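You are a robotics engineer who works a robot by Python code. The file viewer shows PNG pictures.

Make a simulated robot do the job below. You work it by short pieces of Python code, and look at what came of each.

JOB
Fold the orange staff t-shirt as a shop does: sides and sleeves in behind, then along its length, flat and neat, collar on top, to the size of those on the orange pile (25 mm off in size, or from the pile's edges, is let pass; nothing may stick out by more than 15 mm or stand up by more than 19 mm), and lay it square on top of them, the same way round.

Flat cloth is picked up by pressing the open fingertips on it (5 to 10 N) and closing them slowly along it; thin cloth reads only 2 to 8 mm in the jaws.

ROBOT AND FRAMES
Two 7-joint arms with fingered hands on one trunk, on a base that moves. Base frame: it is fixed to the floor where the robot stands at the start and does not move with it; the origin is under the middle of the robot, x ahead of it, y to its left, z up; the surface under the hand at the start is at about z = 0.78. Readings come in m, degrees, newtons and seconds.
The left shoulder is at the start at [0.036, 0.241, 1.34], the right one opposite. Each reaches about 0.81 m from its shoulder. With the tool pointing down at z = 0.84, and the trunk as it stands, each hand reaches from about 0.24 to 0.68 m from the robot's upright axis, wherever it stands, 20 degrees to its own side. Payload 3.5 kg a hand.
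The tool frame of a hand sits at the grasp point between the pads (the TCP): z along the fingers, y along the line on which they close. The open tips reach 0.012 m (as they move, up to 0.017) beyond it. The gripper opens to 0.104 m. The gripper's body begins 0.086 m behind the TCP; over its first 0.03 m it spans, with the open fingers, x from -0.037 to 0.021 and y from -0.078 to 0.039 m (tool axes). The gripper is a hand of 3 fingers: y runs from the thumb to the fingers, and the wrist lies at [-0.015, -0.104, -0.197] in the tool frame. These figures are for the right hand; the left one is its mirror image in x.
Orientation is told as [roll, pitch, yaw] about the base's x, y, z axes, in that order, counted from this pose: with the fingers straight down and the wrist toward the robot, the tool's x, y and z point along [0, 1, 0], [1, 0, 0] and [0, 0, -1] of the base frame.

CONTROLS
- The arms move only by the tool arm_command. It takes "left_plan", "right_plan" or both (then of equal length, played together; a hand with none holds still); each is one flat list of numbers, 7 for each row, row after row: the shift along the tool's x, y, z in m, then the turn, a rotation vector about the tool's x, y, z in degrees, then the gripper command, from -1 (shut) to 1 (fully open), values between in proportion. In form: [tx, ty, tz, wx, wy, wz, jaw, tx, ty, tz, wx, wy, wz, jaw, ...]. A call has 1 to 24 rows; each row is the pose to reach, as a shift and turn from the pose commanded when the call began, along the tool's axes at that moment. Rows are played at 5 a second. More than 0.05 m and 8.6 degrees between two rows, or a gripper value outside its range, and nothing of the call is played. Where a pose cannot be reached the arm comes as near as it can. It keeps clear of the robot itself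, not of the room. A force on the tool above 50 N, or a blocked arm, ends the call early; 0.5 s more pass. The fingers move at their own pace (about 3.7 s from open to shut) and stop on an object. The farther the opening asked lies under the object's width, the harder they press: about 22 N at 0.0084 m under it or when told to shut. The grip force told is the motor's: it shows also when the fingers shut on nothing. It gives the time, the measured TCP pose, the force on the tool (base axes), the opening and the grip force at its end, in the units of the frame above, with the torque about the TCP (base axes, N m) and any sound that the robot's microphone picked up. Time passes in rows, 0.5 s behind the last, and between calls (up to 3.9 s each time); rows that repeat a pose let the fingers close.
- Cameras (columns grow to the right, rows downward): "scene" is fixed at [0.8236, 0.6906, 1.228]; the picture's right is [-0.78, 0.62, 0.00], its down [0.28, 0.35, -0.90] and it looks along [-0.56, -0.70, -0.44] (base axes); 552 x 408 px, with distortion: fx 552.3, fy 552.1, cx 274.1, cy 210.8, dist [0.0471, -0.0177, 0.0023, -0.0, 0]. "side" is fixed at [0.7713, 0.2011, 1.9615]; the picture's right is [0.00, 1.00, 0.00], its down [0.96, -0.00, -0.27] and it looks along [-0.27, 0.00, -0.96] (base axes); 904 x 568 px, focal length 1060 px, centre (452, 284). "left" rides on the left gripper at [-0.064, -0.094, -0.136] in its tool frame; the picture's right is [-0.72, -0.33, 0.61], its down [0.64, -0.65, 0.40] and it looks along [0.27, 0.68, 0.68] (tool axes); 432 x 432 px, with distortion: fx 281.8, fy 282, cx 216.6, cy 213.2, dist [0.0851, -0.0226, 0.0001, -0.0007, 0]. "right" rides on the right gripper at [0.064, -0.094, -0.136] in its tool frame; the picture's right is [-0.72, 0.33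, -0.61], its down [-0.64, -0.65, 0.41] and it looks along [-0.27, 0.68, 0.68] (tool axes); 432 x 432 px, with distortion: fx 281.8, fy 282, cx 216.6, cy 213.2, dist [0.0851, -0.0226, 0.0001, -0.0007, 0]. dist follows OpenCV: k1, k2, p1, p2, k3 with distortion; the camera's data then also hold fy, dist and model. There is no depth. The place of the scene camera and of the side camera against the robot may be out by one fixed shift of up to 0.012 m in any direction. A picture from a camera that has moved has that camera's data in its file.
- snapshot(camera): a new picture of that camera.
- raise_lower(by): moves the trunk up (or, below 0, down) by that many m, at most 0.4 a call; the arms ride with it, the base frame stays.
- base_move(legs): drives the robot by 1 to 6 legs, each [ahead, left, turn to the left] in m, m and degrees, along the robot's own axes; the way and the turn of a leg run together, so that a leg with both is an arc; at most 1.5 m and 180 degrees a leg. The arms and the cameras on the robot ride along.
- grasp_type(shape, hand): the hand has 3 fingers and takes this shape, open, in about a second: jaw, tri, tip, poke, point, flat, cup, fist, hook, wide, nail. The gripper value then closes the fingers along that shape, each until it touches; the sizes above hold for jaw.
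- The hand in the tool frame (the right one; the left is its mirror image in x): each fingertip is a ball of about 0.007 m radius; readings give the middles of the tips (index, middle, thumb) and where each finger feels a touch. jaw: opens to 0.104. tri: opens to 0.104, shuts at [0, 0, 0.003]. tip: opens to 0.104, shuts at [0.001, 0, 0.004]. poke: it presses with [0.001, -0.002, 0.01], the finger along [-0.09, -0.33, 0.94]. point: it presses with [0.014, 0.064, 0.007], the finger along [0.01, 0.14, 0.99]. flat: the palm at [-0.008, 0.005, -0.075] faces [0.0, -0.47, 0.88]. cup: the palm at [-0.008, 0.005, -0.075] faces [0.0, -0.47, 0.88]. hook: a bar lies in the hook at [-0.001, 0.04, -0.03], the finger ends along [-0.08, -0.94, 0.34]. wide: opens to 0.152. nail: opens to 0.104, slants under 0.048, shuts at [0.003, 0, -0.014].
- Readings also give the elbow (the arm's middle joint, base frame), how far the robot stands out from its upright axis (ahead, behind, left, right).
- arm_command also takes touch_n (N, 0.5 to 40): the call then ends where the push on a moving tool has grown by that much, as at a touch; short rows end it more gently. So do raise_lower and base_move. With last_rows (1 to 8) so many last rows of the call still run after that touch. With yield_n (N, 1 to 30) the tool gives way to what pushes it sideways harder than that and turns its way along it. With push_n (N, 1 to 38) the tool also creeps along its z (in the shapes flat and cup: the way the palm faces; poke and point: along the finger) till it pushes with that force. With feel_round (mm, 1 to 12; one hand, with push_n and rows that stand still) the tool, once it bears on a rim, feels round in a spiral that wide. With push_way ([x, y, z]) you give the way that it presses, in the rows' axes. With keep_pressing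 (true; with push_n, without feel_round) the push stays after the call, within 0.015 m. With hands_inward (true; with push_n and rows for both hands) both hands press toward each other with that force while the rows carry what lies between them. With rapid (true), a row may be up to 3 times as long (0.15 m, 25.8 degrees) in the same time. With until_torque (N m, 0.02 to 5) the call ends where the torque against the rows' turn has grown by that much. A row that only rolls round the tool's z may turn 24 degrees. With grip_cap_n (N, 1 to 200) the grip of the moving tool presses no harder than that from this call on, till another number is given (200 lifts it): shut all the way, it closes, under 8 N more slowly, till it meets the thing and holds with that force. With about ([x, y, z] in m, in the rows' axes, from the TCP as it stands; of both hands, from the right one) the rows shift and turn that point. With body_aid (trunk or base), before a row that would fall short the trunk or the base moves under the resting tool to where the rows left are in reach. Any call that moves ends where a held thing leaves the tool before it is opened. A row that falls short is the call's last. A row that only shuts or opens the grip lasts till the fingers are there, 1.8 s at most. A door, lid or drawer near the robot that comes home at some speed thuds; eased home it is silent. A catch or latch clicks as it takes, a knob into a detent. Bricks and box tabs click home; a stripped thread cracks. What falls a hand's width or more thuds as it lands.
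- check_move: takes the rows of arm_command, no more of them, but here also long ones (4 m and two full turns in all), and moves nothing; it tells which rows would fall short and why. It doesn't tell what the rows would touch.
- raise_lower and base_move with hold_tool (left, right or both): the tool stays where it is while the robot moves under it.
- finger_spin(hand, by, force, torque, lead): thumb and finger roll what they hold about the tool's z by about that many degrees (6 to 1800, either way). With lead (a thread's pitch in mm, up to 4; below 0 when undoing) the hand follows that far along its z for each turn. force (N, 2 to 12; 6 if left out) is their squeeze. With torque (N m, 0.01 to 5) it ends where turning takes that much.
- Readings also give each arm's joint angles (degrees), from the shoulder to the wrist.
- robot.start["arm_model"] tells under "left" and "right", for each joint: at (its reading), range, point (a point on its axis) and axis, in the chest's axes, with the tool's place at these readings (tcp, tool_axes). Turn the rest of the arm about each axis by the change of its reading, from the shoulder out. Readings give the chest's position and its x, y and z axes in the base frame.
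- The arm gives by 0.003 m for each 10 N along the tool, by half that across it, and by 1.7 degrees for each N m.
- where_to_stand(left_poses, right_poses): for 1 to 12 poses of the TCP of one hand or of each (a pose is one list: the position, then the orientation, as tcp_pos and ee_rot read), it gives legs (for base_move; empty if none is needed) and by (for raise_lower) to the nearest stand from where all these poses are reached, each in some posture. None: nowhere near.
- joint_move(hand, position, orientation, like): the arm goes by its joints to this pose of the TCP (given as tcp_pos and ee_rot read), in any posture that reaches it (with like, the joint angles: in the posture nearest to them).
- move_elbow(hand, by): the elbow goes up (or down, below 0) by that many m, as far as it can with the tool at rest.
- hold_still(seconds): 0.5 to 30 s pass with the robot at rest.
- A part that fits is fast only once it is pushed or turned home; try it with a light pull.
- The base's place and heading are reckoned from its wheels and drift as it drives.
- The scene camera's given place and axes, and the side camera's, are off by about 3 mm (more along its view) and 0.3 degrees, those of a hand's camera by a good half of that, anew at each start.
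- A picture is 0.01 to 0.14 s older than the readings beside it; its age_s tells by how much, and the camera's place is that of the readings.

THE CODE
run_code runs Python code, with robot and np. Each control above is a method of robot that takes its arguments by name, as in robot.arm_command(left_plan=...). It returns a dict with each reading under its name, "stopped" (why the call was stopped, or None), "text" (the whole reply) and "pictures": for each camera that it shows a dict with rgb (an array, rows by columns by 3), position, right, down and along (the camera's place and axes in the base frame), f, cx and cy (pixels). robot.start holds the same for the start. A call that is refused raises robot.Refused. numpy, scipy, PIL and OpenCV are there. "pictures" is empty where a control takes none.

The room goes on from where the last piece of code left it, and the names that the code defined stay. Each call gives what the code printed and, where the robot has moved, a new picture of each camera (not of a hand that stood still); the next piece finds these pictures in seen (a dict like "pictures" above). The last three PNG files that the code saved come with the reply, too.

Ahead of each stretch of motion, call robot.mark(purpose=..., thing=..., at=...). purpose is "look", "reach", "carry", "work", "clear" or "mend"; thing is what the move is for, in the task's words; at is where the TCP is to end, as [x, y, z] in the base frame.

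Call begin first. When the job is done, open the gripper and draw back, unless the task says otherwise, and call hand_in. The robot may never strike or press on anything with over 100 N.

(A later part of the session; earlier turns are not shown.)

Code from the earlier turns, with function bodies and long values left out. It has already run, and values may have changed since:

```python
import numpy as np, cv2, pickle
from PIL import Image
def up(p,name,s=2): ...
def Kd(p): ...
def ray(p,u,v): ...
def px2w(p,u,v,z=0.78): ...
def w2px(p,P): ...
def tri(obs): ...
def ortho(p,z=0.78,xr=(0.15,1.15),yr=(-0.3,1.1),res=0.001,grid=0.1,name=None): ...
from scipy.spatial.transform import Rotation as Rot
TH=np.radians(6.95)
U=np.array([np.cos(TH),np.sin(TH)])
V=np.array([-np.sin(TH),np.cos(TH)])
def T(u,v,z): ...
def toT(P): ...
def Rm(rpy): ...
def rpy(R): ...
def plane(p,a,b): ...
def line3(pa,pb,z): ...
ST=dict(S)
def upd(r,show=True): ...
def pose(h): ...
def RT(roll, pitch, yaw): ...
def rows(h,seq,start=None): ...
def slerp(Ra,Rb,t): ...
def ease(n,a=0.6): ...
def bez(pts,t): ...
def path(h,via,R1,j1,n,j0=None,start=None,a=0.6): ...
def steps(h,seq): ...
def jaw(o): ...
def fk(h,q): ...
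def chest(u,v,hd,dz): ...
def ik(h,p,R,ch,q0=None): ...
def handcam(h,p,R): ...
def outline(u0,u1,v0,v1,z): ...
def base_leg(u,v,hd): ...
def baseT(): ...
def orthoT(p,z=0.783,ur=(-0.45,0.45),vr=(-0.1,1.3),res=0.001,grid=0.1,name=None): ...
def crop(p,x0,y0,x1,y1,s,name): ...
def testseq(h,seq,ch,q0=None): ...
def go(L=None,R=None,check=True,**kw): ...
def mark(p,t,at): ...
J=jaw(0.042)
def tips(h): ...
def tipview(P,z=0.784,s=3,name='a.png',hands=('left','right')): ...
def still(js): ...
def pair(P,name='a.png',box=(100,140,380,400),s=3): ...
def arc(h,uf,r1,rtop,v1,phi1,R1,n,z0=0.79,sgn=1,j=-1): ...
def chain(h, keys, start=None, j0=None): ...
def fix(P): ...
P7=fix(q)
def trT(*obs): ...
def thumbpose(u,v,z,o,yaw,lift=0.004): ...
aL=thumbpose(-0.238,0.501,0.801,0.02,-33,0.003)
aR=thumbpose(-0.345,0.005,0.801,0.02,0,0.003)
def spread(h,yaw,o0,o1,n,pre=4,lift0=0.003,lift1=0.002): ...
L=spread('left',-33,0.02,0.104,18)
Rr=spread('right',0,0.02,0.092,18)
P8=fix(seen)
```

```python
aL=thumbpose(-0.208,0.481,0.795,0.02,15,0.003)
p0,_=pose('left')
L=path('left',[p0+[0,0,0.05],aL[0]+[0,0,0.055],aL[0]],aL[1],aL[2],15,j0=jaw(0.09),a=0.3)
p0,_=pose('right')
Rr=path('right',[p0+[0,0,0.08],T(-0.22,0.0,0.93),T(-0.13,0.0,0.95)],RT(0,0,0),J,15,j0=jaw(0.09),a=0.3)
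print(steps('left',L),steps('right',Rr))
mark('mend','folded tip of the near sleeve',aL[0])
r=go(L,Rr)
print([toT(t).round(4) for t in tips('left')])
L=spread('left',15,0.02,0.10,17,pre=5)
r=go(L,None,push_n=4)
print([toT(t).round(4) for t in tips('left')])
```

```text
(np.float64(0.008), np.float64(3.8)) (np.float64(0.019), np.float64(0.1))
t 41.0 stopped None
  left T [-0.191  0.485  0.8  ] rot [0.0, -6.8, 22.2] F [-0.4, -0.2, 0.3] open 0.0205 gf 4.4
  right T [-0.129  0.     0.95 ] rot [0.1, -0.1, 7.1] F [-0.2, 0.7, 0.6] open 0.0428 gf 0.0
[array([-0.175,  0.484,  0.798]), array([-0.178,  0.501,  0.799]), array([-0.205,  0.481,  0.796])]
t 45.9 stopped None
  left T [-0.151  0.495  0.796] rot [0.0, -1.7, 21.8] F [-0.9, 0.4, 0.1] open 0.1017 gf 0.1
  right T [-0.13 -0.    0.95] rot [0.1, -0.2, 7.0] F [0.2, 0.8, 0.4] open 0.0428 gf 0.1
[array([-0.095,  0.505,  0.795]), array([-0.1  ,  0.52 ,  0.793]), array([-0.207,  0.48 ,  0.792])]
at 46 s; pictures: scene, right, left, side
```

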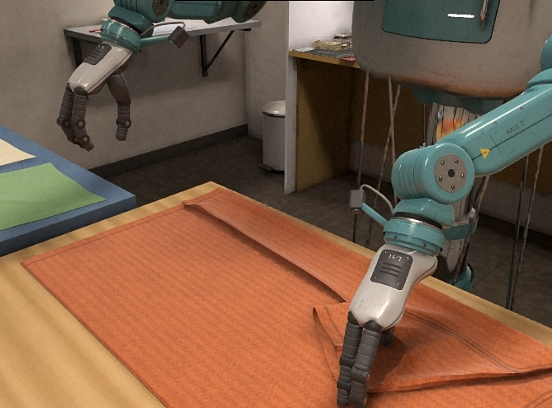

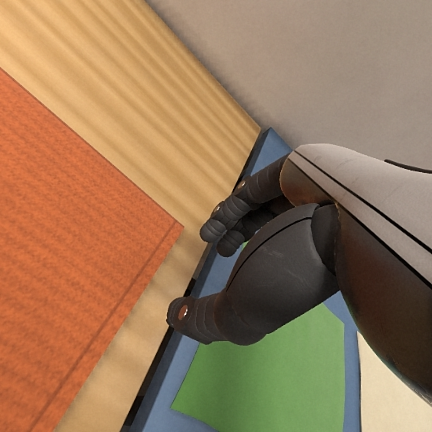

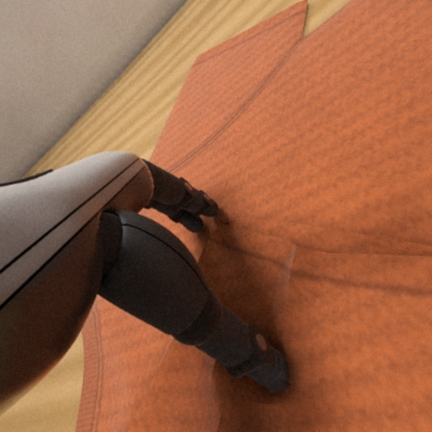

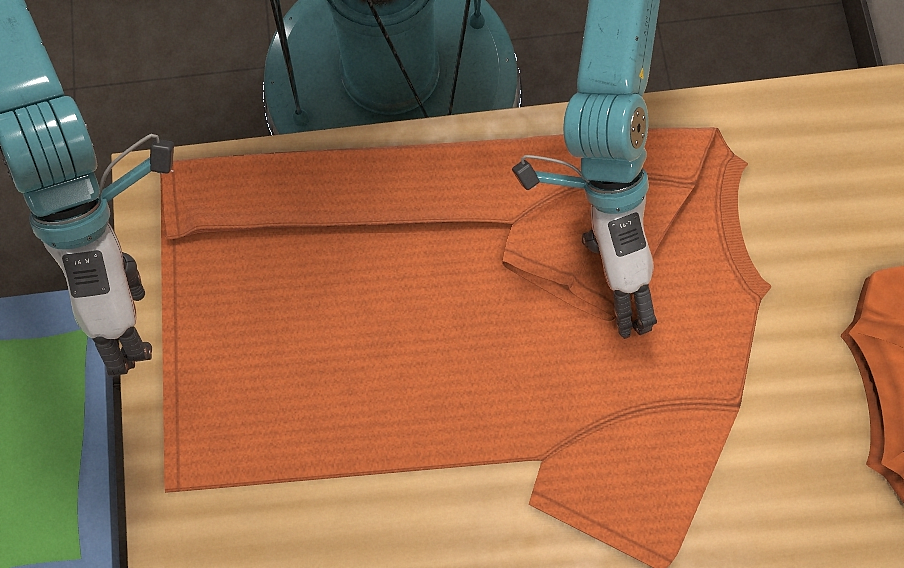

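```python
P9=fix(seen)
s=P9['side']
for nm,uv in dict(farhem=(165.5,491.5),fararm=(541,460),ct=(748,163),ct2=(771,287),farcuff=(529,504),farsh=(740,406)).items(): print(nm,toT(px2w(s,*uv,0.783)))
for uv in ((162,172),(300,153),(450,140),(560,133),(680,128),(717,127)): print('fold',toT(px2w(s,*uv,0.785)))
print('tip',toT(px2w(P9['left'],197,56,0.783)),toT(px2w(P7['left'],208,140,0.783)))
orthoT(P9['side'],z=0.783,vr=(0.35,0.7),ur=(-0.05,0.2),res=0.0004,grid=0.05,name='c.png')
def margin(h,seq,ch,q0=None):
    q=q0 if q0 is not None else ST[h+'_joint angles'];E=0;mn=999;mx=0
    for (u,v,z,ro,pi,yw) in seq:
        q,e,er,el=ik(h,T(u,v,z),RT(ro,pi,yw),ch,q);E=max(E,e+er);mn=min(mn,q[3]);mx=max(mx,q[3])
    return round(E,1),round(mn),round(mx)
sL=[(0.0,0.5,0.87,0,0,-20),(0.135,0.5,0.83,0,0,-34),(0.135,0.5,0.792,0,0,-34),(0.07,0.51,0.92,0,-10,-25),(-0.07,0.52,0.97,0,-20,0),(-0.27,0.52,0.81,0,-25,34),(-0.27,0.49,0.795,0,3,34)]
sR=[(-0.01,0,0.83,0,0,0),(-0.01,0,0.792,0,0,0),(-0.09,0,0.86,0,-20,0),(-0.16,0,0.81,0,-30,0)]
for ub in (-0.61,-0.62):
  for vb in (0.27,0.33):
    for hd in (0,-10,-18):
      for dz in (-0.10,-0.15,-0.2):
        ch=chest(ub,vb,hd,dz);print(ub,vb,hd,dz,margin('left',sL,ch),margin('right',sR,ch))
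```

```text
farhem [ 0.019 -0.022  0.783]
fararm [0.035 0.391 0.783]
ct [-0.283  0.687  0.783]
ct2 [-0.129  0.683  0.783]
farcuff [0.08  0.371 0.783]
farsh [0.003 0.621 0.783]
fold [-0.356 -0.007  0.785]
fold [-0.36   0.157  0.785]
fold [-0.355  0.337  0.785]
fold [-0.348  0.47   0.785]
fold [-0.337  0.614  0.785]
fold [-0.333  0.658  0.785]
tip [0.164 0.501 0.783] [0.168 0.506 0.783]
-0.61 0.27 0 -0.1 (np.float64(74.3), 11, 122) (np.float64(0.0), 63, 108)
-0.61 0.27 0 -0.15 (np.float64(57.6), 11, 130) (np.float64(0.0), 72, 118)
-0.61 0.27 0 -0.2 (np.float64(45.2), 11, 139) (np.float64(0.0), 79, 127)
-0.61 0.27 -10 -0.1 (np.float64(44.2), 11, 129) (np.float64(0.0), 42, 101)
-0.61 0.27 -10 -0.15 (np.float64(29.2), 11, 137) (np.float64(0.0), 55, 111)
-0.61 0.27 -10 -0.2 (np.float64(18.4), 11, 143) (np.float64(0.0), 63, 119)
-0.61 0.27 -18 -0.1 (np.float64(23.8), 11, 133) (np.float64(7.6), 11, 95)
-0.61 0.27 -18 -0.15 (np.float64(10.1), 11, 142) (np.float64(0.0), 32, 105)
-0.61 0.27 -18 -0.2 (np.float64(25.8), 11, 143) (np.float64(0.0), 45, 113)
-0.61 0.33 0 -0.1 (np.float64(73.9), 11, 118) (np.float64(0.0), 59, 105)
-0.61 0.33 0 -0.15 (np.float64(56.9), 11, 126) (np.float64(0.0), 69, 115)
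-0.61 0.33 0 -0.2 (np.float64(44.1), 11, 134) (np.float64(0.0), 75, 124)
-0.61 0.33 -10 -0.1 (np.float64(42.5), 11, 125) (np.float64(0.0), 36, 98)
-0.61 0.33 -10 -0.15 (np.float64(27.1), 11, 133) (np.float64(0.0), 50, 108)
-0.61 0.33 -10 -0.2 (np.float64(16.2), 11, 140) (np.float64(0.0), 59, 116)
-0.61 0.33 -18 -0.1 (np.float64(20.7), 11, 131) (np.float64(13.5), 11, 92)
-0.61 0.33 -18 -0.15 (np.float64(6.7), 11, 139) (np.float64(0.0), 21, 101)
-0.61 0.33 -18 -0.2 (np.float64(10.1), 26, 143) (np.float64(0.0), 39, 110)
-0.62 0.27 0 -0.1 (np.float64(82.1), 11, 121) (np.float64(0.0), 59, 107)
-0.62 0.27 0 -0.15 (np.float64(65.1), 11, 129) (np.float64(0.0), 68, 117)
-0.62 0.27 0 -0.2 (np.float64(52.2), 11, 138) (np.float64(0.0), 75, 125)
-0.62 0.27 -10 -0.1 (np.float64(51.4), 11, 127) (np.float64(0.0), 35, 100)
-0.62 0.27 -10 -0.15 (np.float64(35.9), 11, 136) (np.float64(0.0), 50, 109)
-0.62 0.27 -10 -0.2 (np.float64(24.8), 11, 143) (np.float64(0.0), 58, 117)
-0.62 0.27 -18 -0.1 (np.float64(30.5), 11, 132) (np.float64(14.9), 11, 93)
-0.62 0.27 -18 -0.15 (np.float64(16.3), 11, 141) (np.float64(0.0), 15, 102)
-0.62 0.27 -18 -0.2 (np.float64(20.3), 11, 143) (np.float64(0.0), 38, 111)
-0.62 0.33 0 -0.1 (np.float64(81.8), 11, 117) (np.float64(0.0), 55, 104)
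-0.62 0.33 0 -0.15 (np.float64(64.5), 11, 125) (np.float64(0.0), 65, 114)
-0.62 0.33 0 -0.2 (np.float64(51.4), 11, 133) (np.float64(0.0), 72, 122)
-0.62 0.33 -10 -0.1 (np.float64(49.9), 11, 124) (np.float64(0.0), 25, 97)
-0.62 0.33 -10 -0.15 (np.float64(34.1), 11, 132) (np.float64(0.0), 45, 106)
-0.62 0.33 -10 -0.2 (np.float64(22.7), 11, 139) (np.float64(0.0), 54, 114)
-0.62 0.33 -18 -0.1 (np.float64(27.5), 11, 129) (np.float64(20.7), 11, 90)
-0.62 0.33 -18 -0.15 (np.float64(13.1), 11, 137) (np.float64(5.3), 11, 99)
-0.62 0.33 -18 -0.2 (np.float64(5.6), 11, 143) (np.float64(0.0), 30, 107)
at 46 s; pictures: c.png
```

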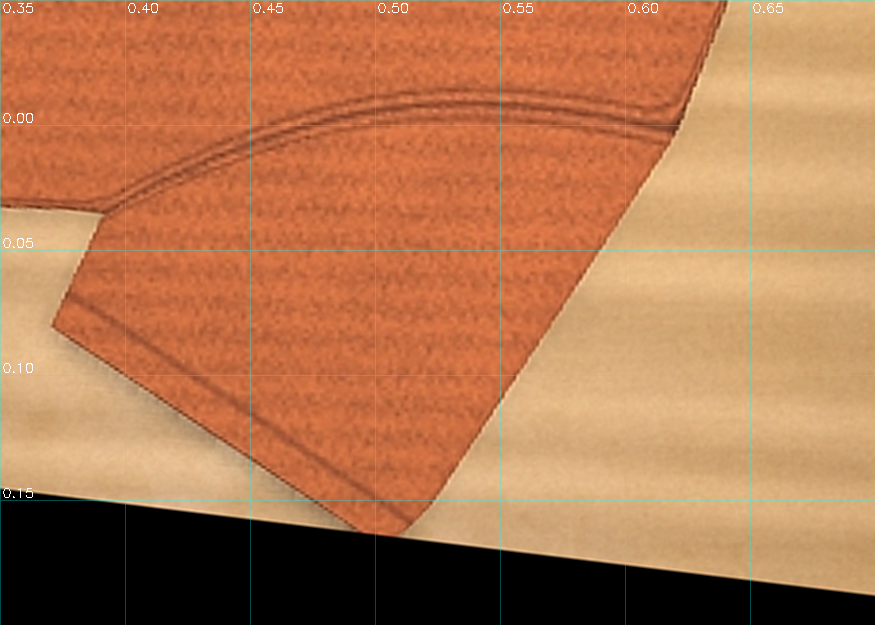

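```python
sL=[(0.06,0.5,0.86,0,0,-30),(0.138,0.495,0.825,0,0,-34),(0.138,0.495,0.792,0,0,-34),(0.07,0.51,0.92,0,-5,-25),(-0.07,0.52,0.97,0,-10,0),(-0.27,0.52,0.81,0,-10,34),(-0.27,0.49,0.795,0,3,34)]
ch=chest(-0.595,0.335,-17,-0.18);testseq('left',sL,ch);testseq('right',sR,ch)
def prebody(P,R,ub,vb,hd,dz):
    # pose now that the base move and trunk move will bring to (P,R)
    x,y,h=ST['robot x, y, heading'];D=Rot.from_euler('z',np.radians(h)-TH-np.radians(hd)).as_matrix()
    return np.array([x,y,-dz])+D@(P-T(ub,vb,0)),D@R
J2=jaw(0.034)
aL=prebody(T(0.07,0.5,0.87),RT(0,0,-30),-0.595,0.335,-17,-0.18);aR=prebody(T(-0.05,0.0,0.87),RT(0,0,0),-0.595,0.335,-17,-0.18)
print(toT(aL[0]),toT(aR[0]))
p0,_=pose('left')
L=path('left',[p0+[0,0,0.12],aL[0]],aL[1],J2,12,j0=jaw(0.09));Rr=path('right',[aR[0]],aR[1],J2,12,j0=J)
print(steps('left',L),steps('right',Rr))
print(robot.check_move(left_plan=rows('left',L),right_plan=rows('right',Rr))['text'])
```

```text
left (0.06, 0.5, 0.86, 0, 0, -30) err 0.0 0.0 [ 39.  33. -13.  81.  41. -76.  -6.] [-0.27  0.65  0.97]
   left (0.138, 0.495, 0.825, 0, 0, -34) err 0.0 0.0 [ 59.  24. -16.  39.  44. -61. -30.] [-0.22  0.59  1.03]
   left (0.138, 0.495, 0.792, 0, 0, -34) err 0.0 0.0 [ 60.  22. -15.  30.  45. -55. -36.] [-0.22  0.58  1.03]
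   left (0.07, 0.51, 0.92, 0, -5, -25) err 0.0 0.0 [ 41.  31.  -6.  87.  36. -81.  -3.] [-0.27  0.65  0.98]
   left (-0.07, 0.52, 0.97, 0, -10, 0) err 0.0 0.0 [  25.   40.   -6.  133.   23. -104.   40.] [-0.32  0.71  0.96]
   left (-0.27, 0.52, 0.81, 0, -10, 34) err 8.9 2.9 [ -21.   12.  -27.  143.  -51. -102.   64.] [-0.57  0.63  0.88]
   left (-0.27, 0.49, 0.795, 0, 3, 34) err 2.7 0.8 [-20.  -7. -14. 143. -42. -99.  44.] [-0.59  0.54  0.87]
   right (-0.01, 0, 0.83, 0, 0, 0) err 0.0 0.0 [ 58.  11. -38.  54.  34. -61.   6.] [-0.39 -0.02  1.01]
   right (-0.01, 0, 0.792, 0, 0, 0) err 0.0 0.0 [ 57.  10. -39.  47.  34. -55.   4.] [-0.39 -0.01  1.  ]
   right (-0.09, 0, 0.86, 0, -20, 0) err 0.0 0.0 [ 33.  29. -33. 100.  23. -55.  21.] [-0.52 -0.08  0.94]
   right (-0.16, 0, 0.81, 0, -30, 0) err 0.0 0.0 [  9.  32. -24. 110.  10. -36.  24.] [-0.62 -0.07  0.9 ]
[-0.129  0.625  1.05 ] [-0.1    0.111  1.05 ]
(np.float64(0.033), np.float64(3.1)) (np.float64(0.017), np.float64(1.9))
every row is in reach
left fingertips at the last pose, as now bent (base frame): [[0.506, 0.494, 1.047], [0.507, 0.511, 1.046], [0.392, 0.513, 1.048]]
right fingertips at the last pose, as now bent (base frame): [[0.565, 0.017, 1.045], [0.572, 0.001, 1.045], [0.515, -0.011, 1.046]]
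at 46 s; pictures: scene, side
```

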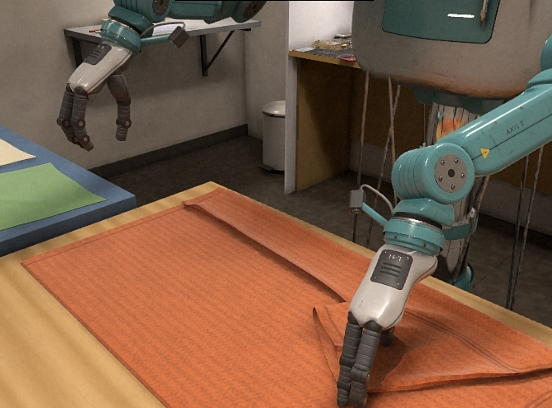

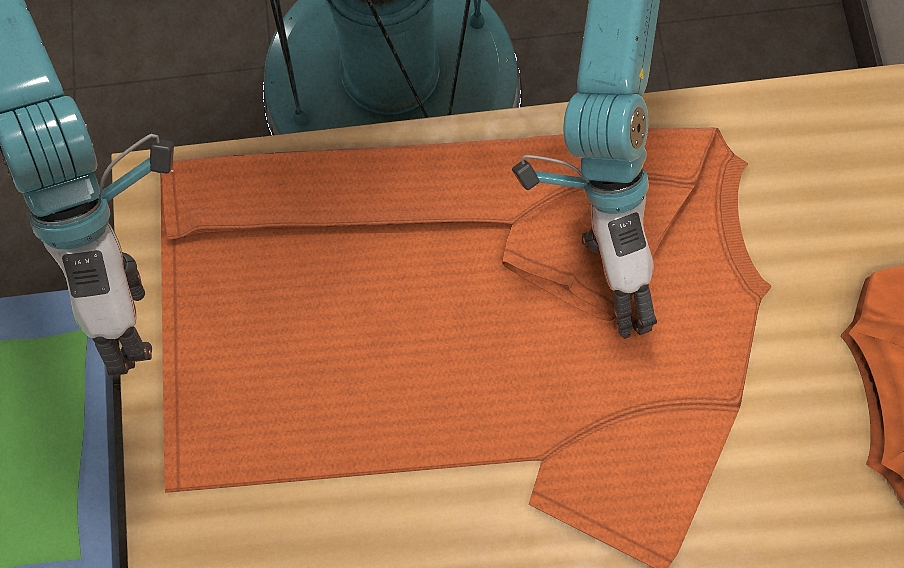

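```python
mark('reach','far sleeve and hem corner of the orange t-shirt',T(0.07,0.5,0.87))
r=go(L,Rr)
leg=base_leg(-0.597,0.335,-17);print(leg)
r=upd(robot.base_move(legs=[leg]));print(baseT())
if r['stopped'] is None:
    r=upd(robot.raise_lower(by=-0.17));print(r['text'])
```

```text
t 48.7 stopped None
  left T [-0.13   0.625  1.05 ] rot [0.1, -0.2, -6.3] F [0.5, -0.2, -0.7] open 0.0335 gf 0.1
  right T [-0.1    0.111  1.049] rot [-0.1, 0.4, 23.6] F [0.4, -0.3, -0.7] open 0.0347 gf 0.2
[0.111326509304862, 0.07785218205922173, -16.75]
t 50.7 stopped None
  left T [0.067 0.504 1.05 ] rot [0.1, -0.2, -22.8] F [-0.5, 0.4, 0.4] open 0.0347 gf 0.1
  right T [-0.05   0.004  1.049] rot [-0.1, 0.4, 7.0] F [-0.1, 0.5, 0.2] open 0.0347 gf 0.0
(array([-0.598,  0.337]), np.float64(-16.2))
t 53.4 stopped None
  left T [0.067 0.505 0.881] rot [0.1, -0.2, -22.8] F [-0.4, -0.6, -0.7] open 0.0347 gf 0.0
  right T [-0.049  0.004  0.88 ] rot [-0.1, 0.3, 7.0] F [-0.6, 0.0, -0.4] open 0.0347 gf 0.0
time: 53.4
left_tcp_pos: [0.6595, 0.4111, 0.8812]
left_ee_rot: [0.1, -0.2, -22.8]
left_force: [-0.4, -0.6, -0.7]
left_moment: [0.06, -0.07, 0.06]
left_opening: 0.0347
left_gripper_force: 0.0
left_shape: jaw
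left_fingertips: [[-0.0058, 0.0243, 0.0044], [0.0104, 0.0233, 0.0024], [0.0005, -0.0254, 0.0027]]
left_joint angles: [42.4, 40.3, -15.7, 90.4, 46.4, -75.7, 0.1]
left_elbow: [0.317, 0.549, 0.988]
right_tcp_pos: [0.6045, -0.1002, 0.8803]
right_ee_rot: [-0.1, 0.3, 7.0]
right_force: [-0.6, 0.0, -0.4]
right_moment: [0.03, -0.1, 0.01]
right_opening: 0.0347
right_gripper_force: 0.0
right_shape: jaw
right_fingertips: [[0.0064, 0.0236, 0.0043], [-0.0108, 0.0248, 0.0039], [0.0001, -0.0261, 0.0032]]
right_joint angles: [51.7, 17.5, -28.3, 87.0, 27.8, -81.2, 11.4]
right_elbow: [0.255, -0.199, 0.972]
trunk travel left (down, up): [-0.266, 0.488]
robot x, y, heading: [0.0198, 0.1639, -9.3]
stands out: [0.68, 0.24, 0.5, 0.39]
chest position: [0.0751, 0.1543, 1.172]
chest axes: [[0.9738, -0.1653, -0.156], [0.1674, 0.9859, 0.0], [0.1538, -0.0261, 0.9878]]
at 53 s; pictures: scene, right, left, side
```

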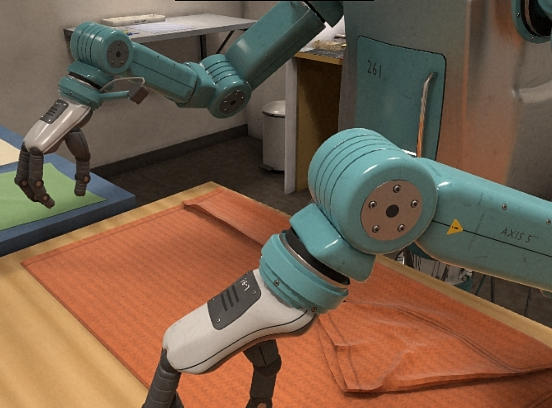

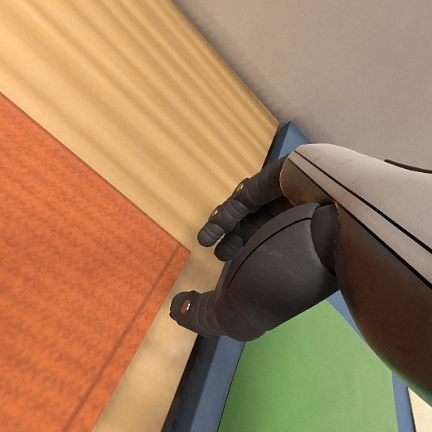

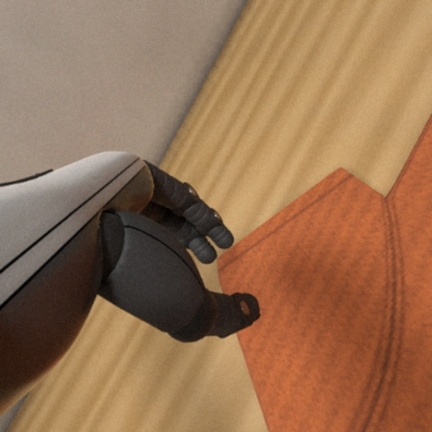

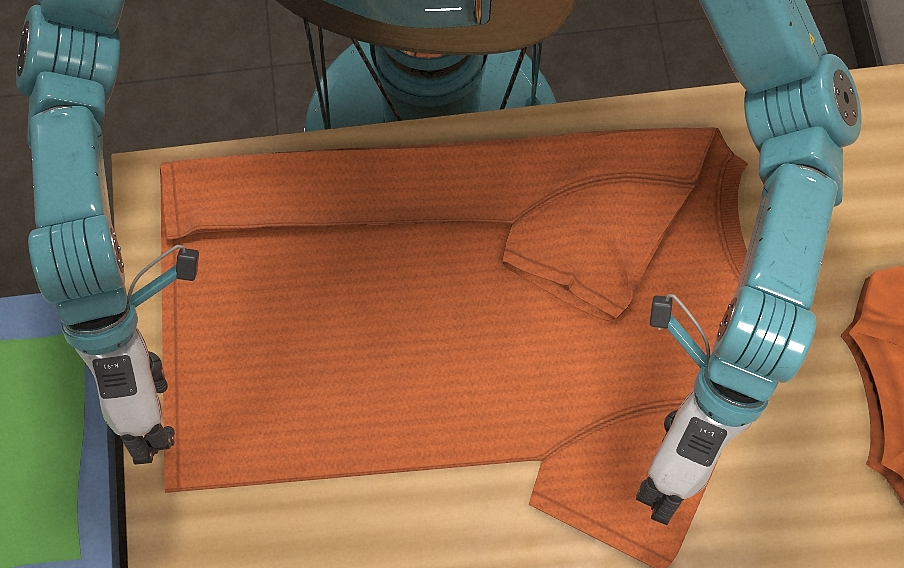

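```python
P10=fix(seen)
def chest(u,v,hd,dz):
    k=-dz/0.17;pit=2.57+6.4*k;fw=0.016+0.04*k
    Rz=Rot.from_euler('z',TH+np.radians(hd)).as_matrix();b=T(u,v,0)
    return b+Rz@np.array([fw,0,1.3414+dz]),Rz@Rot.from_euler('y',pit,degrees=True).as_matrix()
def chnow(): return np.array(ST['chest position']),np.array(ST['chest axes']).T
Image.fromarray(np.vstack([np.hstack([orthoT(P10[c],z=0.783,vr=(0.33,0.63),ur=(-0.02,0.2),res=0.0004,grid=0.02) for c in ('left','side')]),np.hstack([orthoT(P10[c],z=0.782,vr=(-0.1,0.2),ur=(-0.12,0.1),res=0.0004,grid=0.02) for c in ('right','side')])])).save('a.png')
print(toT(px2w(P10['right'],191,252,0.782)),toT(px2w(P10['left'],342,167,0.783)),toT(px2w(P10['left'],386,197,0.782)),toT(px2w(P10['left'],217,258,0.783)))
```

```text
Traceback (most recent call last):
  File "code31", line 8, in <module>
    Image.fromarray(np.vstack([np.hstack([orthoT(P10[c],z=0.783,vr=(0.33,0.63),ur=(-0.02,0.2),res=0.0004,grid=0.02) for c in ('left','side')]),np.hstack([orthoT(P10[c],z=0.782,vr=(-0.1,0.2),ur=(-0.12,0.1),res=0.0004,grid=0.02) for c in ('right','side')])])).save('a.png')
                    ~~~~~~~~~^^^^^^^^^^^^^^^^^^^^^^^^^^^^^^^^^^^^^^^^^^^^^^^^^^^^^^^^^^^^^^^^^^^^^^^^^^^^^^^^^^^^^^^^^^^^^^^^^^^^^^^^^^^^^^^^^^^^^^^^^^^^^^^^^^^^^^^^^^^^^^^^^^^^^^^^^^^^^^^^^^^^^^^^^^^^^^^^^^^^^^^^^^^^^^^^^^^^^^^^^^^^^^^^^^^^^^^^^^^^^^^^^^^
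ValueError: all the input array dimensions except for the concatenation axis must match exactly, but along dimension 1, the array at index 0 has size 1500 and the array at index 1 has size 1502
at 53 s; pictures: none, as the robot has not moved
```

```python
Image.fromarray(np.hstack([orthoT(P10[c],z=0.783,vr=(0.33,0.63),ur=(-0.02,0.2),res=0.0004,grid=0.02) for c in ('left','side')])).save('a.png')
Image.fromarray(np.hstack([orthoT(P10[c],z=0.782,vr=(-0.1,0.2),ur=(-0.12,0.1),res=0.0004,grid=0.02) for c in ('right','side')])).save('b.png')
print(toT(px2w(P10['right'],191,252,0.782)),toT(px2w(P10['left'],342,167,0.783)),toT(px2w(P10['left'],386,197,0.782)),toT(px2w(P10['left'],217,258,0.783)))
orthoT(P10['side'],z=0.785,vr=(-0.1,0.8),ur=(-0.45,0.2),res=0.0007,grid=0.05,name='c.png')
```

```text
[ 0.022 -0.019  0.782] [0.084 0.377 0.783] [0.039 0.398 0.782] [0.171 0.507 0.783]
at 53 s; pictures: a.png, b.png, c.png
```

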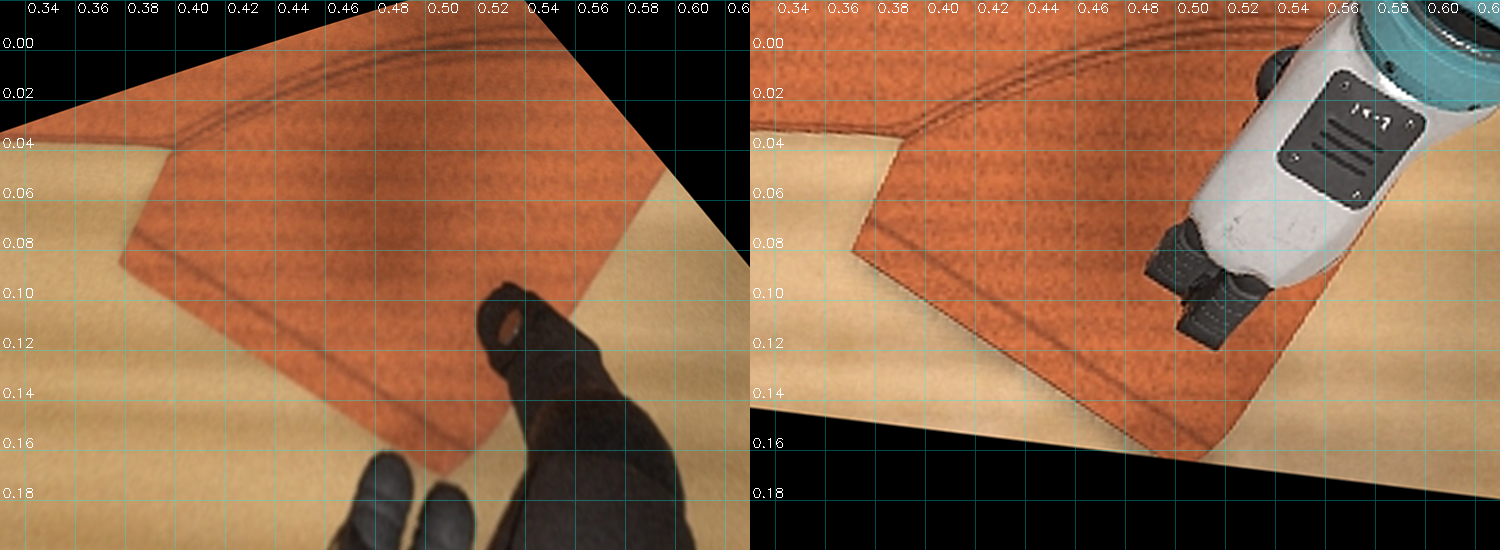

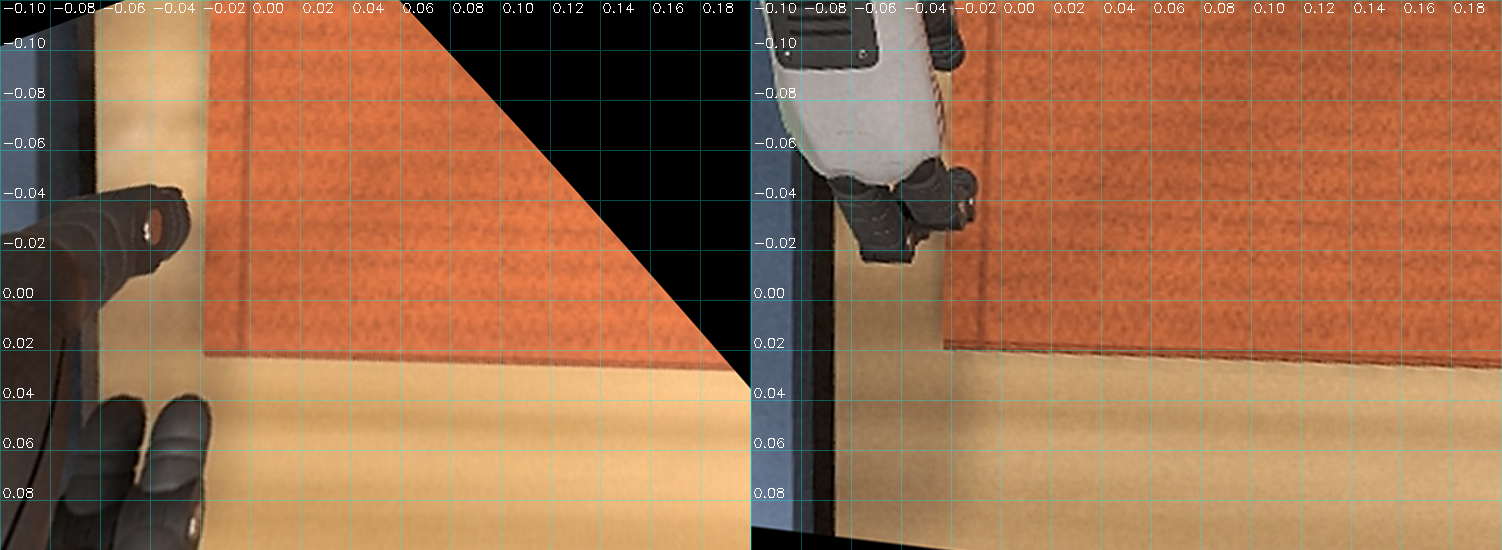

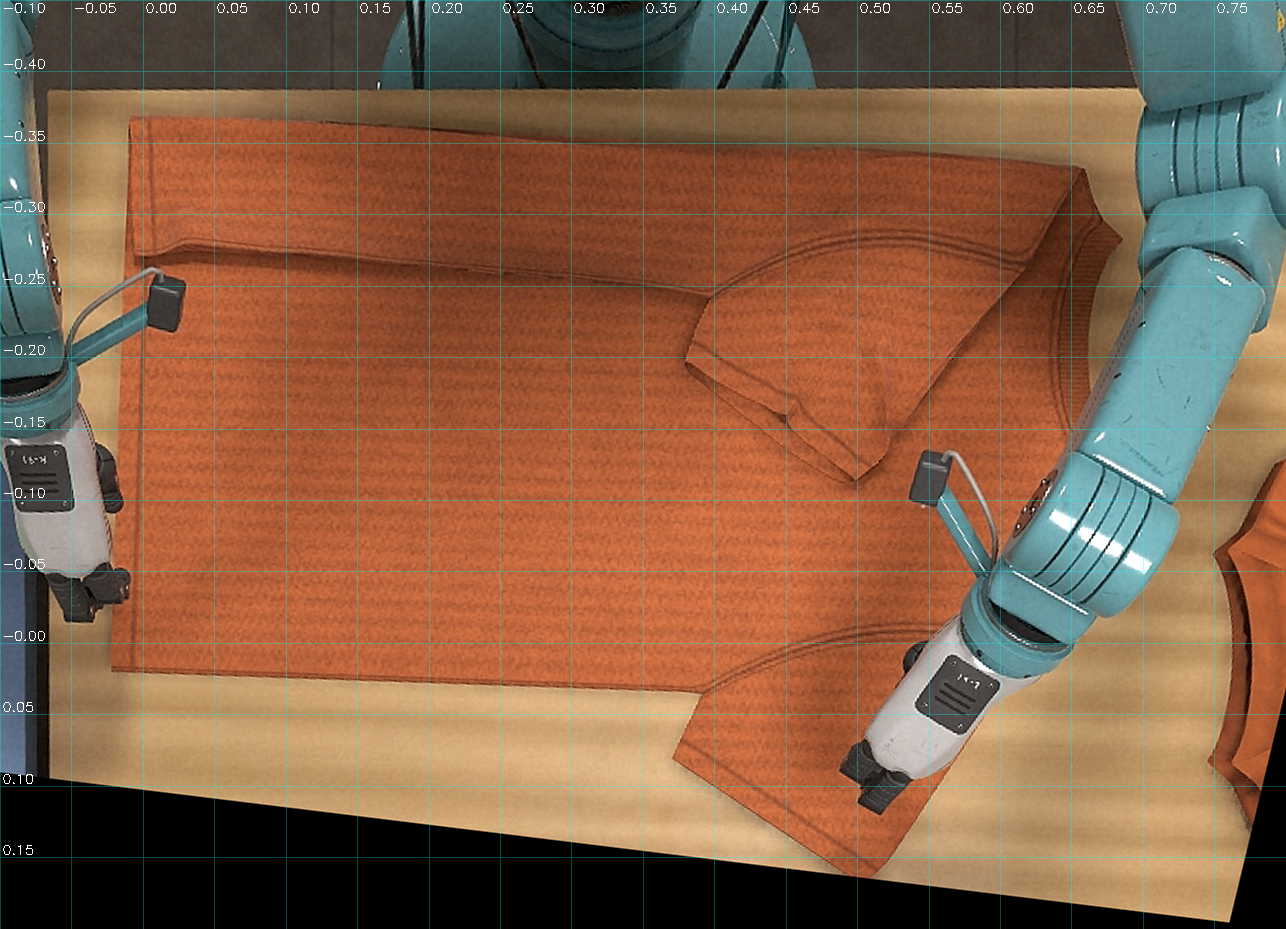

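```python
sL=[(0.1344,0.511,0.792,0,0,-33),(0.06,0.52,0.88,0,0,-25),(-0.066,0.528,0.965,0,0,-5),(-0.17,0.533,0.90,0,0,10),(-0.245,0.537,0.81,0,0,27),(-0.245,0.537,0.81,0,0,15),(-0.26,0.50,0.795,0,3,27),(-0.26,0.50,0.795,0,3,15)]
testseq('left',sL,chnow())
testseq('right',[(-0.0095,0,0.792,0,0,0),(-0.09,0,0.855,0,-15,0),(-0.15,0.006,0.808,0,-25,0),(-0.16,0.006,0.795,0,3,0)],chnow())
for dz in (-0.14,-0.12,-0.10):
    print(dz);testseq('left',sL,chest(-0.598,0.337,-16.2,dz))
```

```text
left (0.1344, 0.511, 0.792, 0, 0, -33) err 0.0 0.0 [ 53.  30. -19.  54.  49. -59. -24.] [-0.22  0.63  1.  ]
   left (0.06, 0.52, 0.88, 0, 0, -25) err 0.0 0.0 [ 39.  41. -12.  94.  43. -77.   4.] [-0.27  0.69  0.98]
   left (-0.066, 0.528, 0.965, 0, 0, -5) err 0.0 0.0 [  30.   48.   -4.  132.   39. -105.   41.] [-0.3   0.73  0.99]
   left (-0.17, 0.533, 0.9, 0, 0, 10) err 22.0 7.7 [  16.   48.  -10.  143.   29. -114.   62.] [-0.34  0.74  0.97]
   left (-0.245, 0.537, 0.81, 0, 0, 27) err 26.3 6.6 [ -15.   10.  -13.  143.  -32. -101.   50.] [-0.54  0.62  0.89]
   left (-0.245, 0.537, 0.81, 0, 0, 15) err 36.8 6.6 [-19.  -5.  -0. 143. -26. -86.  24.] [-0.57  0.55  0.89]
   left (-0.26, 0.5, 0.795, 0, 3, 27) err 15.9 4.1 [-21.  -9. -11. 143. -41. -90.  38.] [-0.59  0.53  0.9 ]
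   left (-0.26, 0.5, 0.795, 0, 3, 15) err 24.5 5.1 [-22.  -5. -10. 143. -32. -87.  30.] [-0.59  0.55  0.9 ]
   right (-0.0095, 0, 0.792, 0, 0, 0) err 0.0 0.0 [ 53.  12. -31.  64.  26. -62.   5.] [-0.39 -0.02  0.97]
   right (-0.09, 0, 0.855, 0, -15, 0) err 0.0 0.0 [ 32.  25. -24. 106.  22. -64.  15.] [-0.5  -0.07  0.92]
   right (-0.15, 0.006, 0.808, 0, -25, 0) err 0.0 0.0 [ 10.  28. -19. 115.  13. -44.  16.] [-0.6  -0.05  0.9 ]
   right (-0.16, 0.006, 0.795, 0, 3, 0) err 0.0 0.0 [ 33.  32. -33. 107.  29. -75.  22.] [-0.51 -0.09  0.94]
-0.14
   left (0.1344, 0.511, 0.792, 0, 0, -33) err 0.0 0.0 [ 54.  26. -19.  43.  50. -54. -30.] [-0.22  0.61  1.03]
   left (0.06, 0.52, 0.88, 0, 0, -25) err 0.0 0.0 [ 38.  39. -15.  89.  42. -72.   3.] [-0.28  0.69  1.  ]
   left (-0.066, 0.528, 0.965, 0, 0, -5) err 0.0 0.0 [  25.   42.   -3.  130.   32. -103.   36.] [-0.32  0.72  0.99]
   left (-0.17, 0.533, 0.9, 0, 0, 10) err 14.0 4.1 [   9.  -10.   15.  143.  -17. -107.   -2.] [-0.45  0.49  0.9 ]
   left (-0.245, 0.537, 0.81, 0, 0, 27) err 7.2 1.2 [-24.  -2.  -3. 143. -29. -84.  41.] [-0.6   0.58  0.93]
   left (-0.245, 0.537, 0.81, 0, 0, 15) err 13.9 1.3 [-26.  12.  -4. 143. -18. -81.  41.] [-0.58  0.64  0.94]
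   left (-0.26, 0.5, 0.795, 0, 3, 27) err 0.0 0.0 [-24.   1. -12. 142. -32. -88.  48.] [-0.6   0.59  0.93]
   left (-0.26, 0.5, 0.795, 0, 3, 15) err 2.4 0.3 [-26.   6. -10. 143. -23. -83.  41.] [-0.59  0.62  0.93]
-0.12
   left (0.1344, 0.511, 0.792, 0, 0, -33) err 0.0 0.0 [ 57.  23. -18.  32.  51. -49. -37.] [-0.22  0.59  1.06]
   left (0.06, 0.52, 0.88, 0, 0, -25) err 0.0 0.0 [ 37.  38. -16.  86.  42. -69.   2.] [-0.28  0.68  1.02]
   left (-0.066, 0.528, 0.965, 0, 0, -5) err 0.0 0.0 [ 23.  49. -10. 128.  34. -95.  42.] [-0.33  0.74  1.03]
   left (-0.17, 0.533, 0.9, 0, 0, 10) err 6.5 1.5 [  -2.   23.   -1.  143.    2. -103.   38.] [-0.45  0.67  0.94]
   left (-0.245, 0.537, 0.81, 0, 0, 27) err 0.0 0.0 [-24.  19. -12. 141. -23. -89.  61.] [-0.56  0.67  0.96]
   left (-0.245, 0.537, 0.81, 0, 0, 15) err 0.0 0.0 [-27.  26. -10. 142. -16. -82.  57.] [-0.56  0.71  0.98]
   left (-0.26, 0.5, 0.795, 0, 3, 27) err 0.0 0.0 [-22.  14. -18. 138. -28. -91.  62.] [-0.56  0.65  0.95]
   left (-0.26, 0.5, 0.795, 0, 3, 15) err 0.0 0.0 [-23.  21. -17. 139. -20. -85.  57.] [-0.56  0.68  0.96]
-0.1
   left (0.1344, 0.511, 0.792, 0, 0, -33) err 1.5 0.5 [ 64.  19. -13.  11.  52. -42. -51.] [-0.2   0.57  1.11]
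   left (0.06, 0.52, 0.88, 0, 0, -25) err 44.6 18.3 [ 78.  19.  52.   3. -20. -63. -43.] [-0.18  0.59  1.17]
   left (-0.066, 0.528, 0.965, 0, 0, -5) err 103.8 44.4 [ 88.  16.  70.   3. -61. -91. -12.] [-0.17  0.58  1.21]
   left (-0.17, 0.533, 0.9, 0, 0, 10) err 137.7 58.5 [ 76.   6.  61.   3. -72. -95.  19.] [-0.19  0.53  1.15]
   left (-0.245, 0.537, 0.81, 0, 0, 27) err 131.3 56.8 [  42.  -20.   15.    3.  -91. -101.  104.] [-0.32  0.41  1.02]
   left (-0.245, 0.537, 0.81, 0, 0, 15) err 139.2 60.3 [ 40. -21.   7.   3. -90. -98.  99.] [-0.33  0.4   1.02]
   left (-0.26, 0.5, 0.795, 0, 3, 27) err 123.7 53.6 [  43.  -22.  -87.    3.   13. -102.  106.] [-0.36  0.37  1.02]
   left (-0.26, 0.5, 0.795, 0, 3, 15) err 131.0 56.8 [ 43. -22. -89.   3.  14. -98.  96.] [-0.36  0.37  1.02]
at 53 s; pictures: none, as the robot has not moved
```

```python
testseq('left',sL[2:],chest(-0.68,0.337,-16.2,-0.17))
gl=T(0.1344,0.511,0.803);gr=T(-0.0095,0.0,0.802)
L=path('left',[T(0.1344,0.511,0.86),gl],RT(0,0,-33),J2,7);Rr=path('right',[T(-0.0095,0.0,0.86),gr],RT(0,0,0),J2,7)
mark('reach','far sleeve and hem corner of the orange t-shirt',gl)
r=go(L,Rr)
r=upd(robot.arm_command(left_plan=still([J2]*7),right_plan=still([J2]*7),push_n=7))
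for h in ('left','right'):print([toT(t).round(4) for t in tips(h)])
```

```text
left (-0.066, 0.528, 0.965, 0, 0, -5) err 0.0 0.0 [  43.   42.  -10.  112.   34. -100.   30.] [-0.34  0.69  0.99]
   left (-0.17, 0.533, 0.9, 0, 0, 10) err 0.0 0.0 [  19.   42.   -8.  135.   21. -106.   53.] [-0.42  0.72  0.95]
   left (-0.245, 0.537, 0.81, 0, 0, 27) err 0.0 0.0 [   0.   38.  -17.  139.   -3. -105.   73.] [-0.5   0.72  0.92]
   left (-0.245, 0.537, 0.81, 0, 0, 15) err 0.0 0.0 [ -4.  44. -15. 141.   3. -95.  67.] [-0.5   0.75  0.95]
   left (-0.26, 0.5, 0.795, 0, 3, 27) err 0.0 0.0 [   3.   32.  -24.  137.   -7. -108.   73.] [-0.5   0.69  0.9 ]
   left (-0.26, 0.5, 0.795, 0, 3, 15) err 0.0 0.0 [   1.   38.  -23.  139.   -1. -100.   67.] [-0.5   0.72  0.92]
t 55.3 stopped None
  left T [0.135 0.511 0.802] rot [0.0, 0.2, -25.9] F [0.1, 0.0, 0.4] open 0.0347 gf 0.0
  right T [-0.01  -0.     0.801] rot [-0.1, 0.4, 7.0] F [-0.6, 0.1, 1.0] open 0.0347 gf 0.1
t 57.2 stopped None
  left T [0.136 0.51  0.793] rot [0.0, -0.4, -25.9] F [-0.6, 0.6, 7.3] open 0.0332 gf 0.1
  right T [-0.009  0.     0.793] rot [-0.1, 0.0, 7.1] F [-1.3, -0.1, 6.7] open 0.0341 gf 0.0
[array([0.151, 0.493, 0.789]), array([0.162, 0.506, 0.789]), array([0.114, 0.525, 0.79 ])]
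[array([0.015, 0.007, 0.789]), array([ 0.015, -0.01 ,  0.789]), array([-0.036,  0.   ,  0.79 ])]
at 57 s; pictures: scene, right, left, side
```

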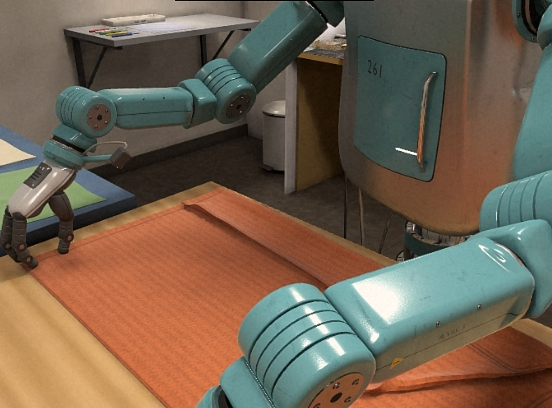

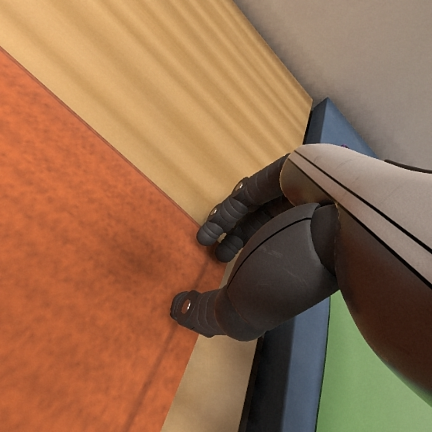

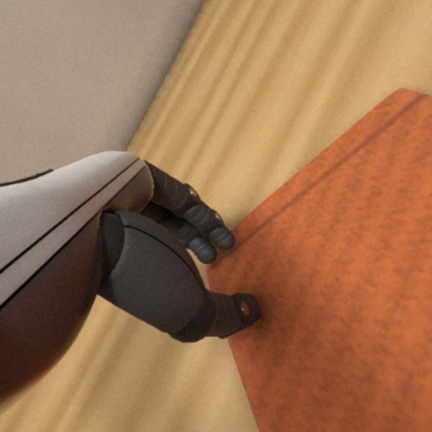

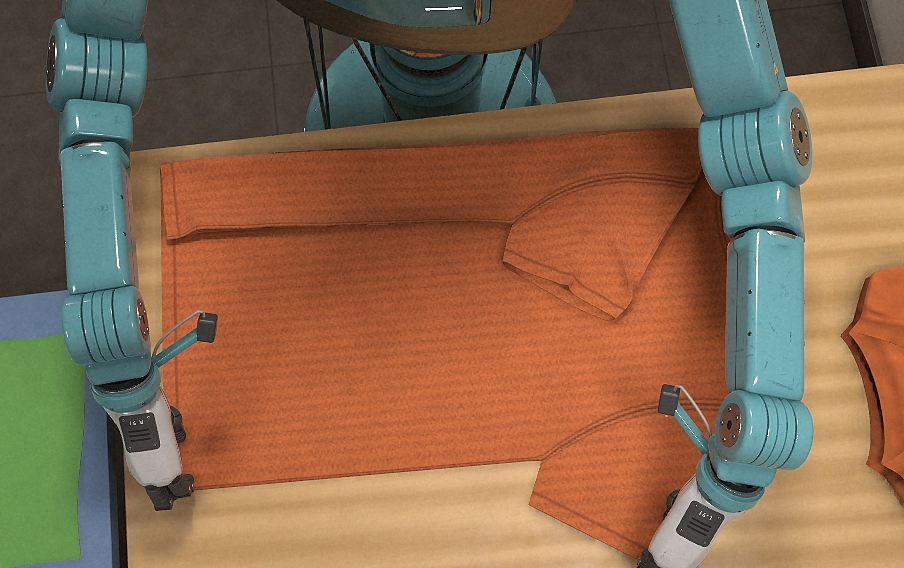

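```python
def closing(o0,shift,n=9,hold=3,oend=0.005):
    out=[]
    for t in np.arange(1,n+1)/n:
        o=o0*(1-t);s=min(1,(o0-o)/(o0-oend));out+=[0,float(shift*s),0,0,0,0,float(jaw(o))]
    return out+[0,float(shift),0,0,0,0,-1.]*hold
mark('work','pinch up the far sleeve and hem corner',T(0.123,0.519,0.793))
r=upd(robot.arm_command(left_plan=closing(0.034,-0.014),right_plan=closing(0.034,-0.014),push_n=7));print(r['left_fingertips'],r['right_fingertips'])
```

```text
t 60.4 stopped None
  left T [0.124 0.517 0.793] rot [-0.1, -0.6, -26.0] F [1.4, -1.1, 7.4] open 0.0062 gf 21.9
  right T [-0.023 -0.001  0.792] rot [-0.1, -0.4, 7.0] F [1.1, -1.7, 8.0] open 0.0084 gf 22.2
[[-0.0049, 0.0113, 0.0044], [0.0109, 0.007, 0.0021], [-0.0012, -0.0023, -0.0002]] [[0.0068, 0.0107, 0.0029], [-0.0107, 0.0101, 0.0023], [0.0016, -0.0045, 0.0013]]
at 60 s; pictures: scene, right, left, side
```

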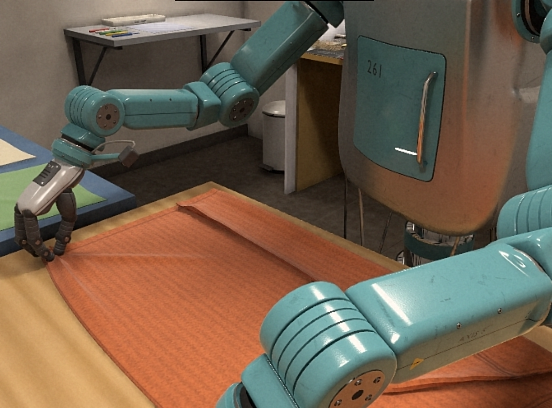

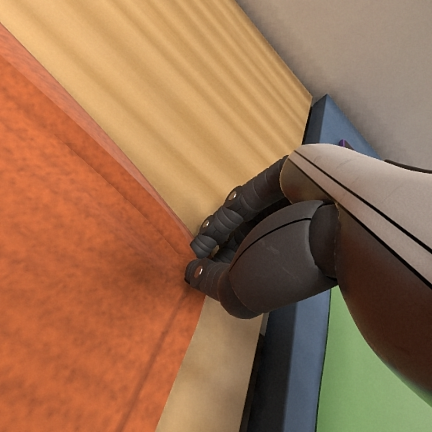

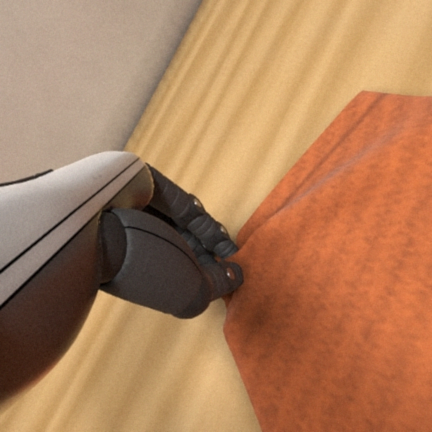

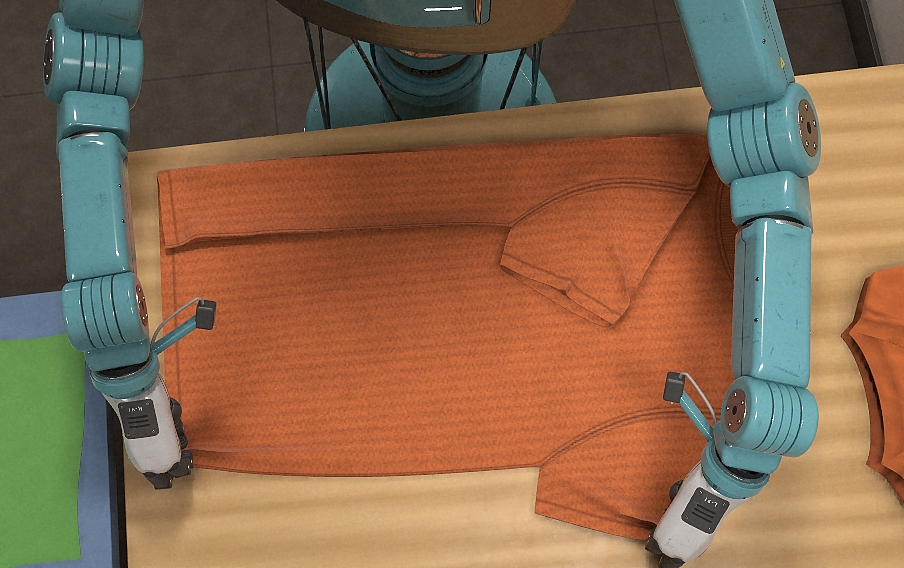

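```python
SH=np.r_[0.0035*U+0.000*V,0]
P11=fix(seen)
def orange(im):
    f=cv2.GaussianBlur(im,(0,0),0.8).astype(float)+1
    return (f[...,1]/f[...,0]<0.62)&(f[...,0]>50)
def edges(p,z,vs,ur=(-0.42,0.2)):
    im=orthoT(p,z=z,ur=ur,vr=(-0.1,1.25),res=0.001,grid=0);m=orange(im);out=[]
    for v in vs:
        k=np.where(m[:,int(round((v+0.1)/0.001))])[0]
        out.append((v,round(ur[0]+k[0]*0.001,3),round(ur[0]+k[-1]*0.001,3)) if len(k) else (v,None,None))
    return out
print(edges(P11['side'],0.785,[0,0.05,0.1,0.2,0.3,0.4,0.5,0.55,0.6,0.63]))
pair(P11)
orthoT(P11['side'],z=0.785,vr=(-0.1,0.8),ur=(-0.45,0.2),res=0.0007,grid=0.05,name='c.png')
```

```text
[(0, np.float64(-0.354), np.float64(-0.078)), (0.05, np.float64(-0.354), np.float64(0.007)), (0.1, np.float64(-0.353), np.float64(0.017)), (0.2, np.float64(-0.35), np.float64(0.032)), (0.3, np.float64(-0.346), np.float64(0.04)), (0.4, np.float64(-0.342), np.float64(0.102)), (0.5, np.float64(-0.336), np.float64(0.131)), (0.55, np.float64(-0.333), np.float64(0.075)), (0.6, np.float64(-0.328), np.float64(0.013)), (0.63, np.float64(-0.325), np.float64(-0.072))]
at 60 s; pictures: a.png, c.png
```

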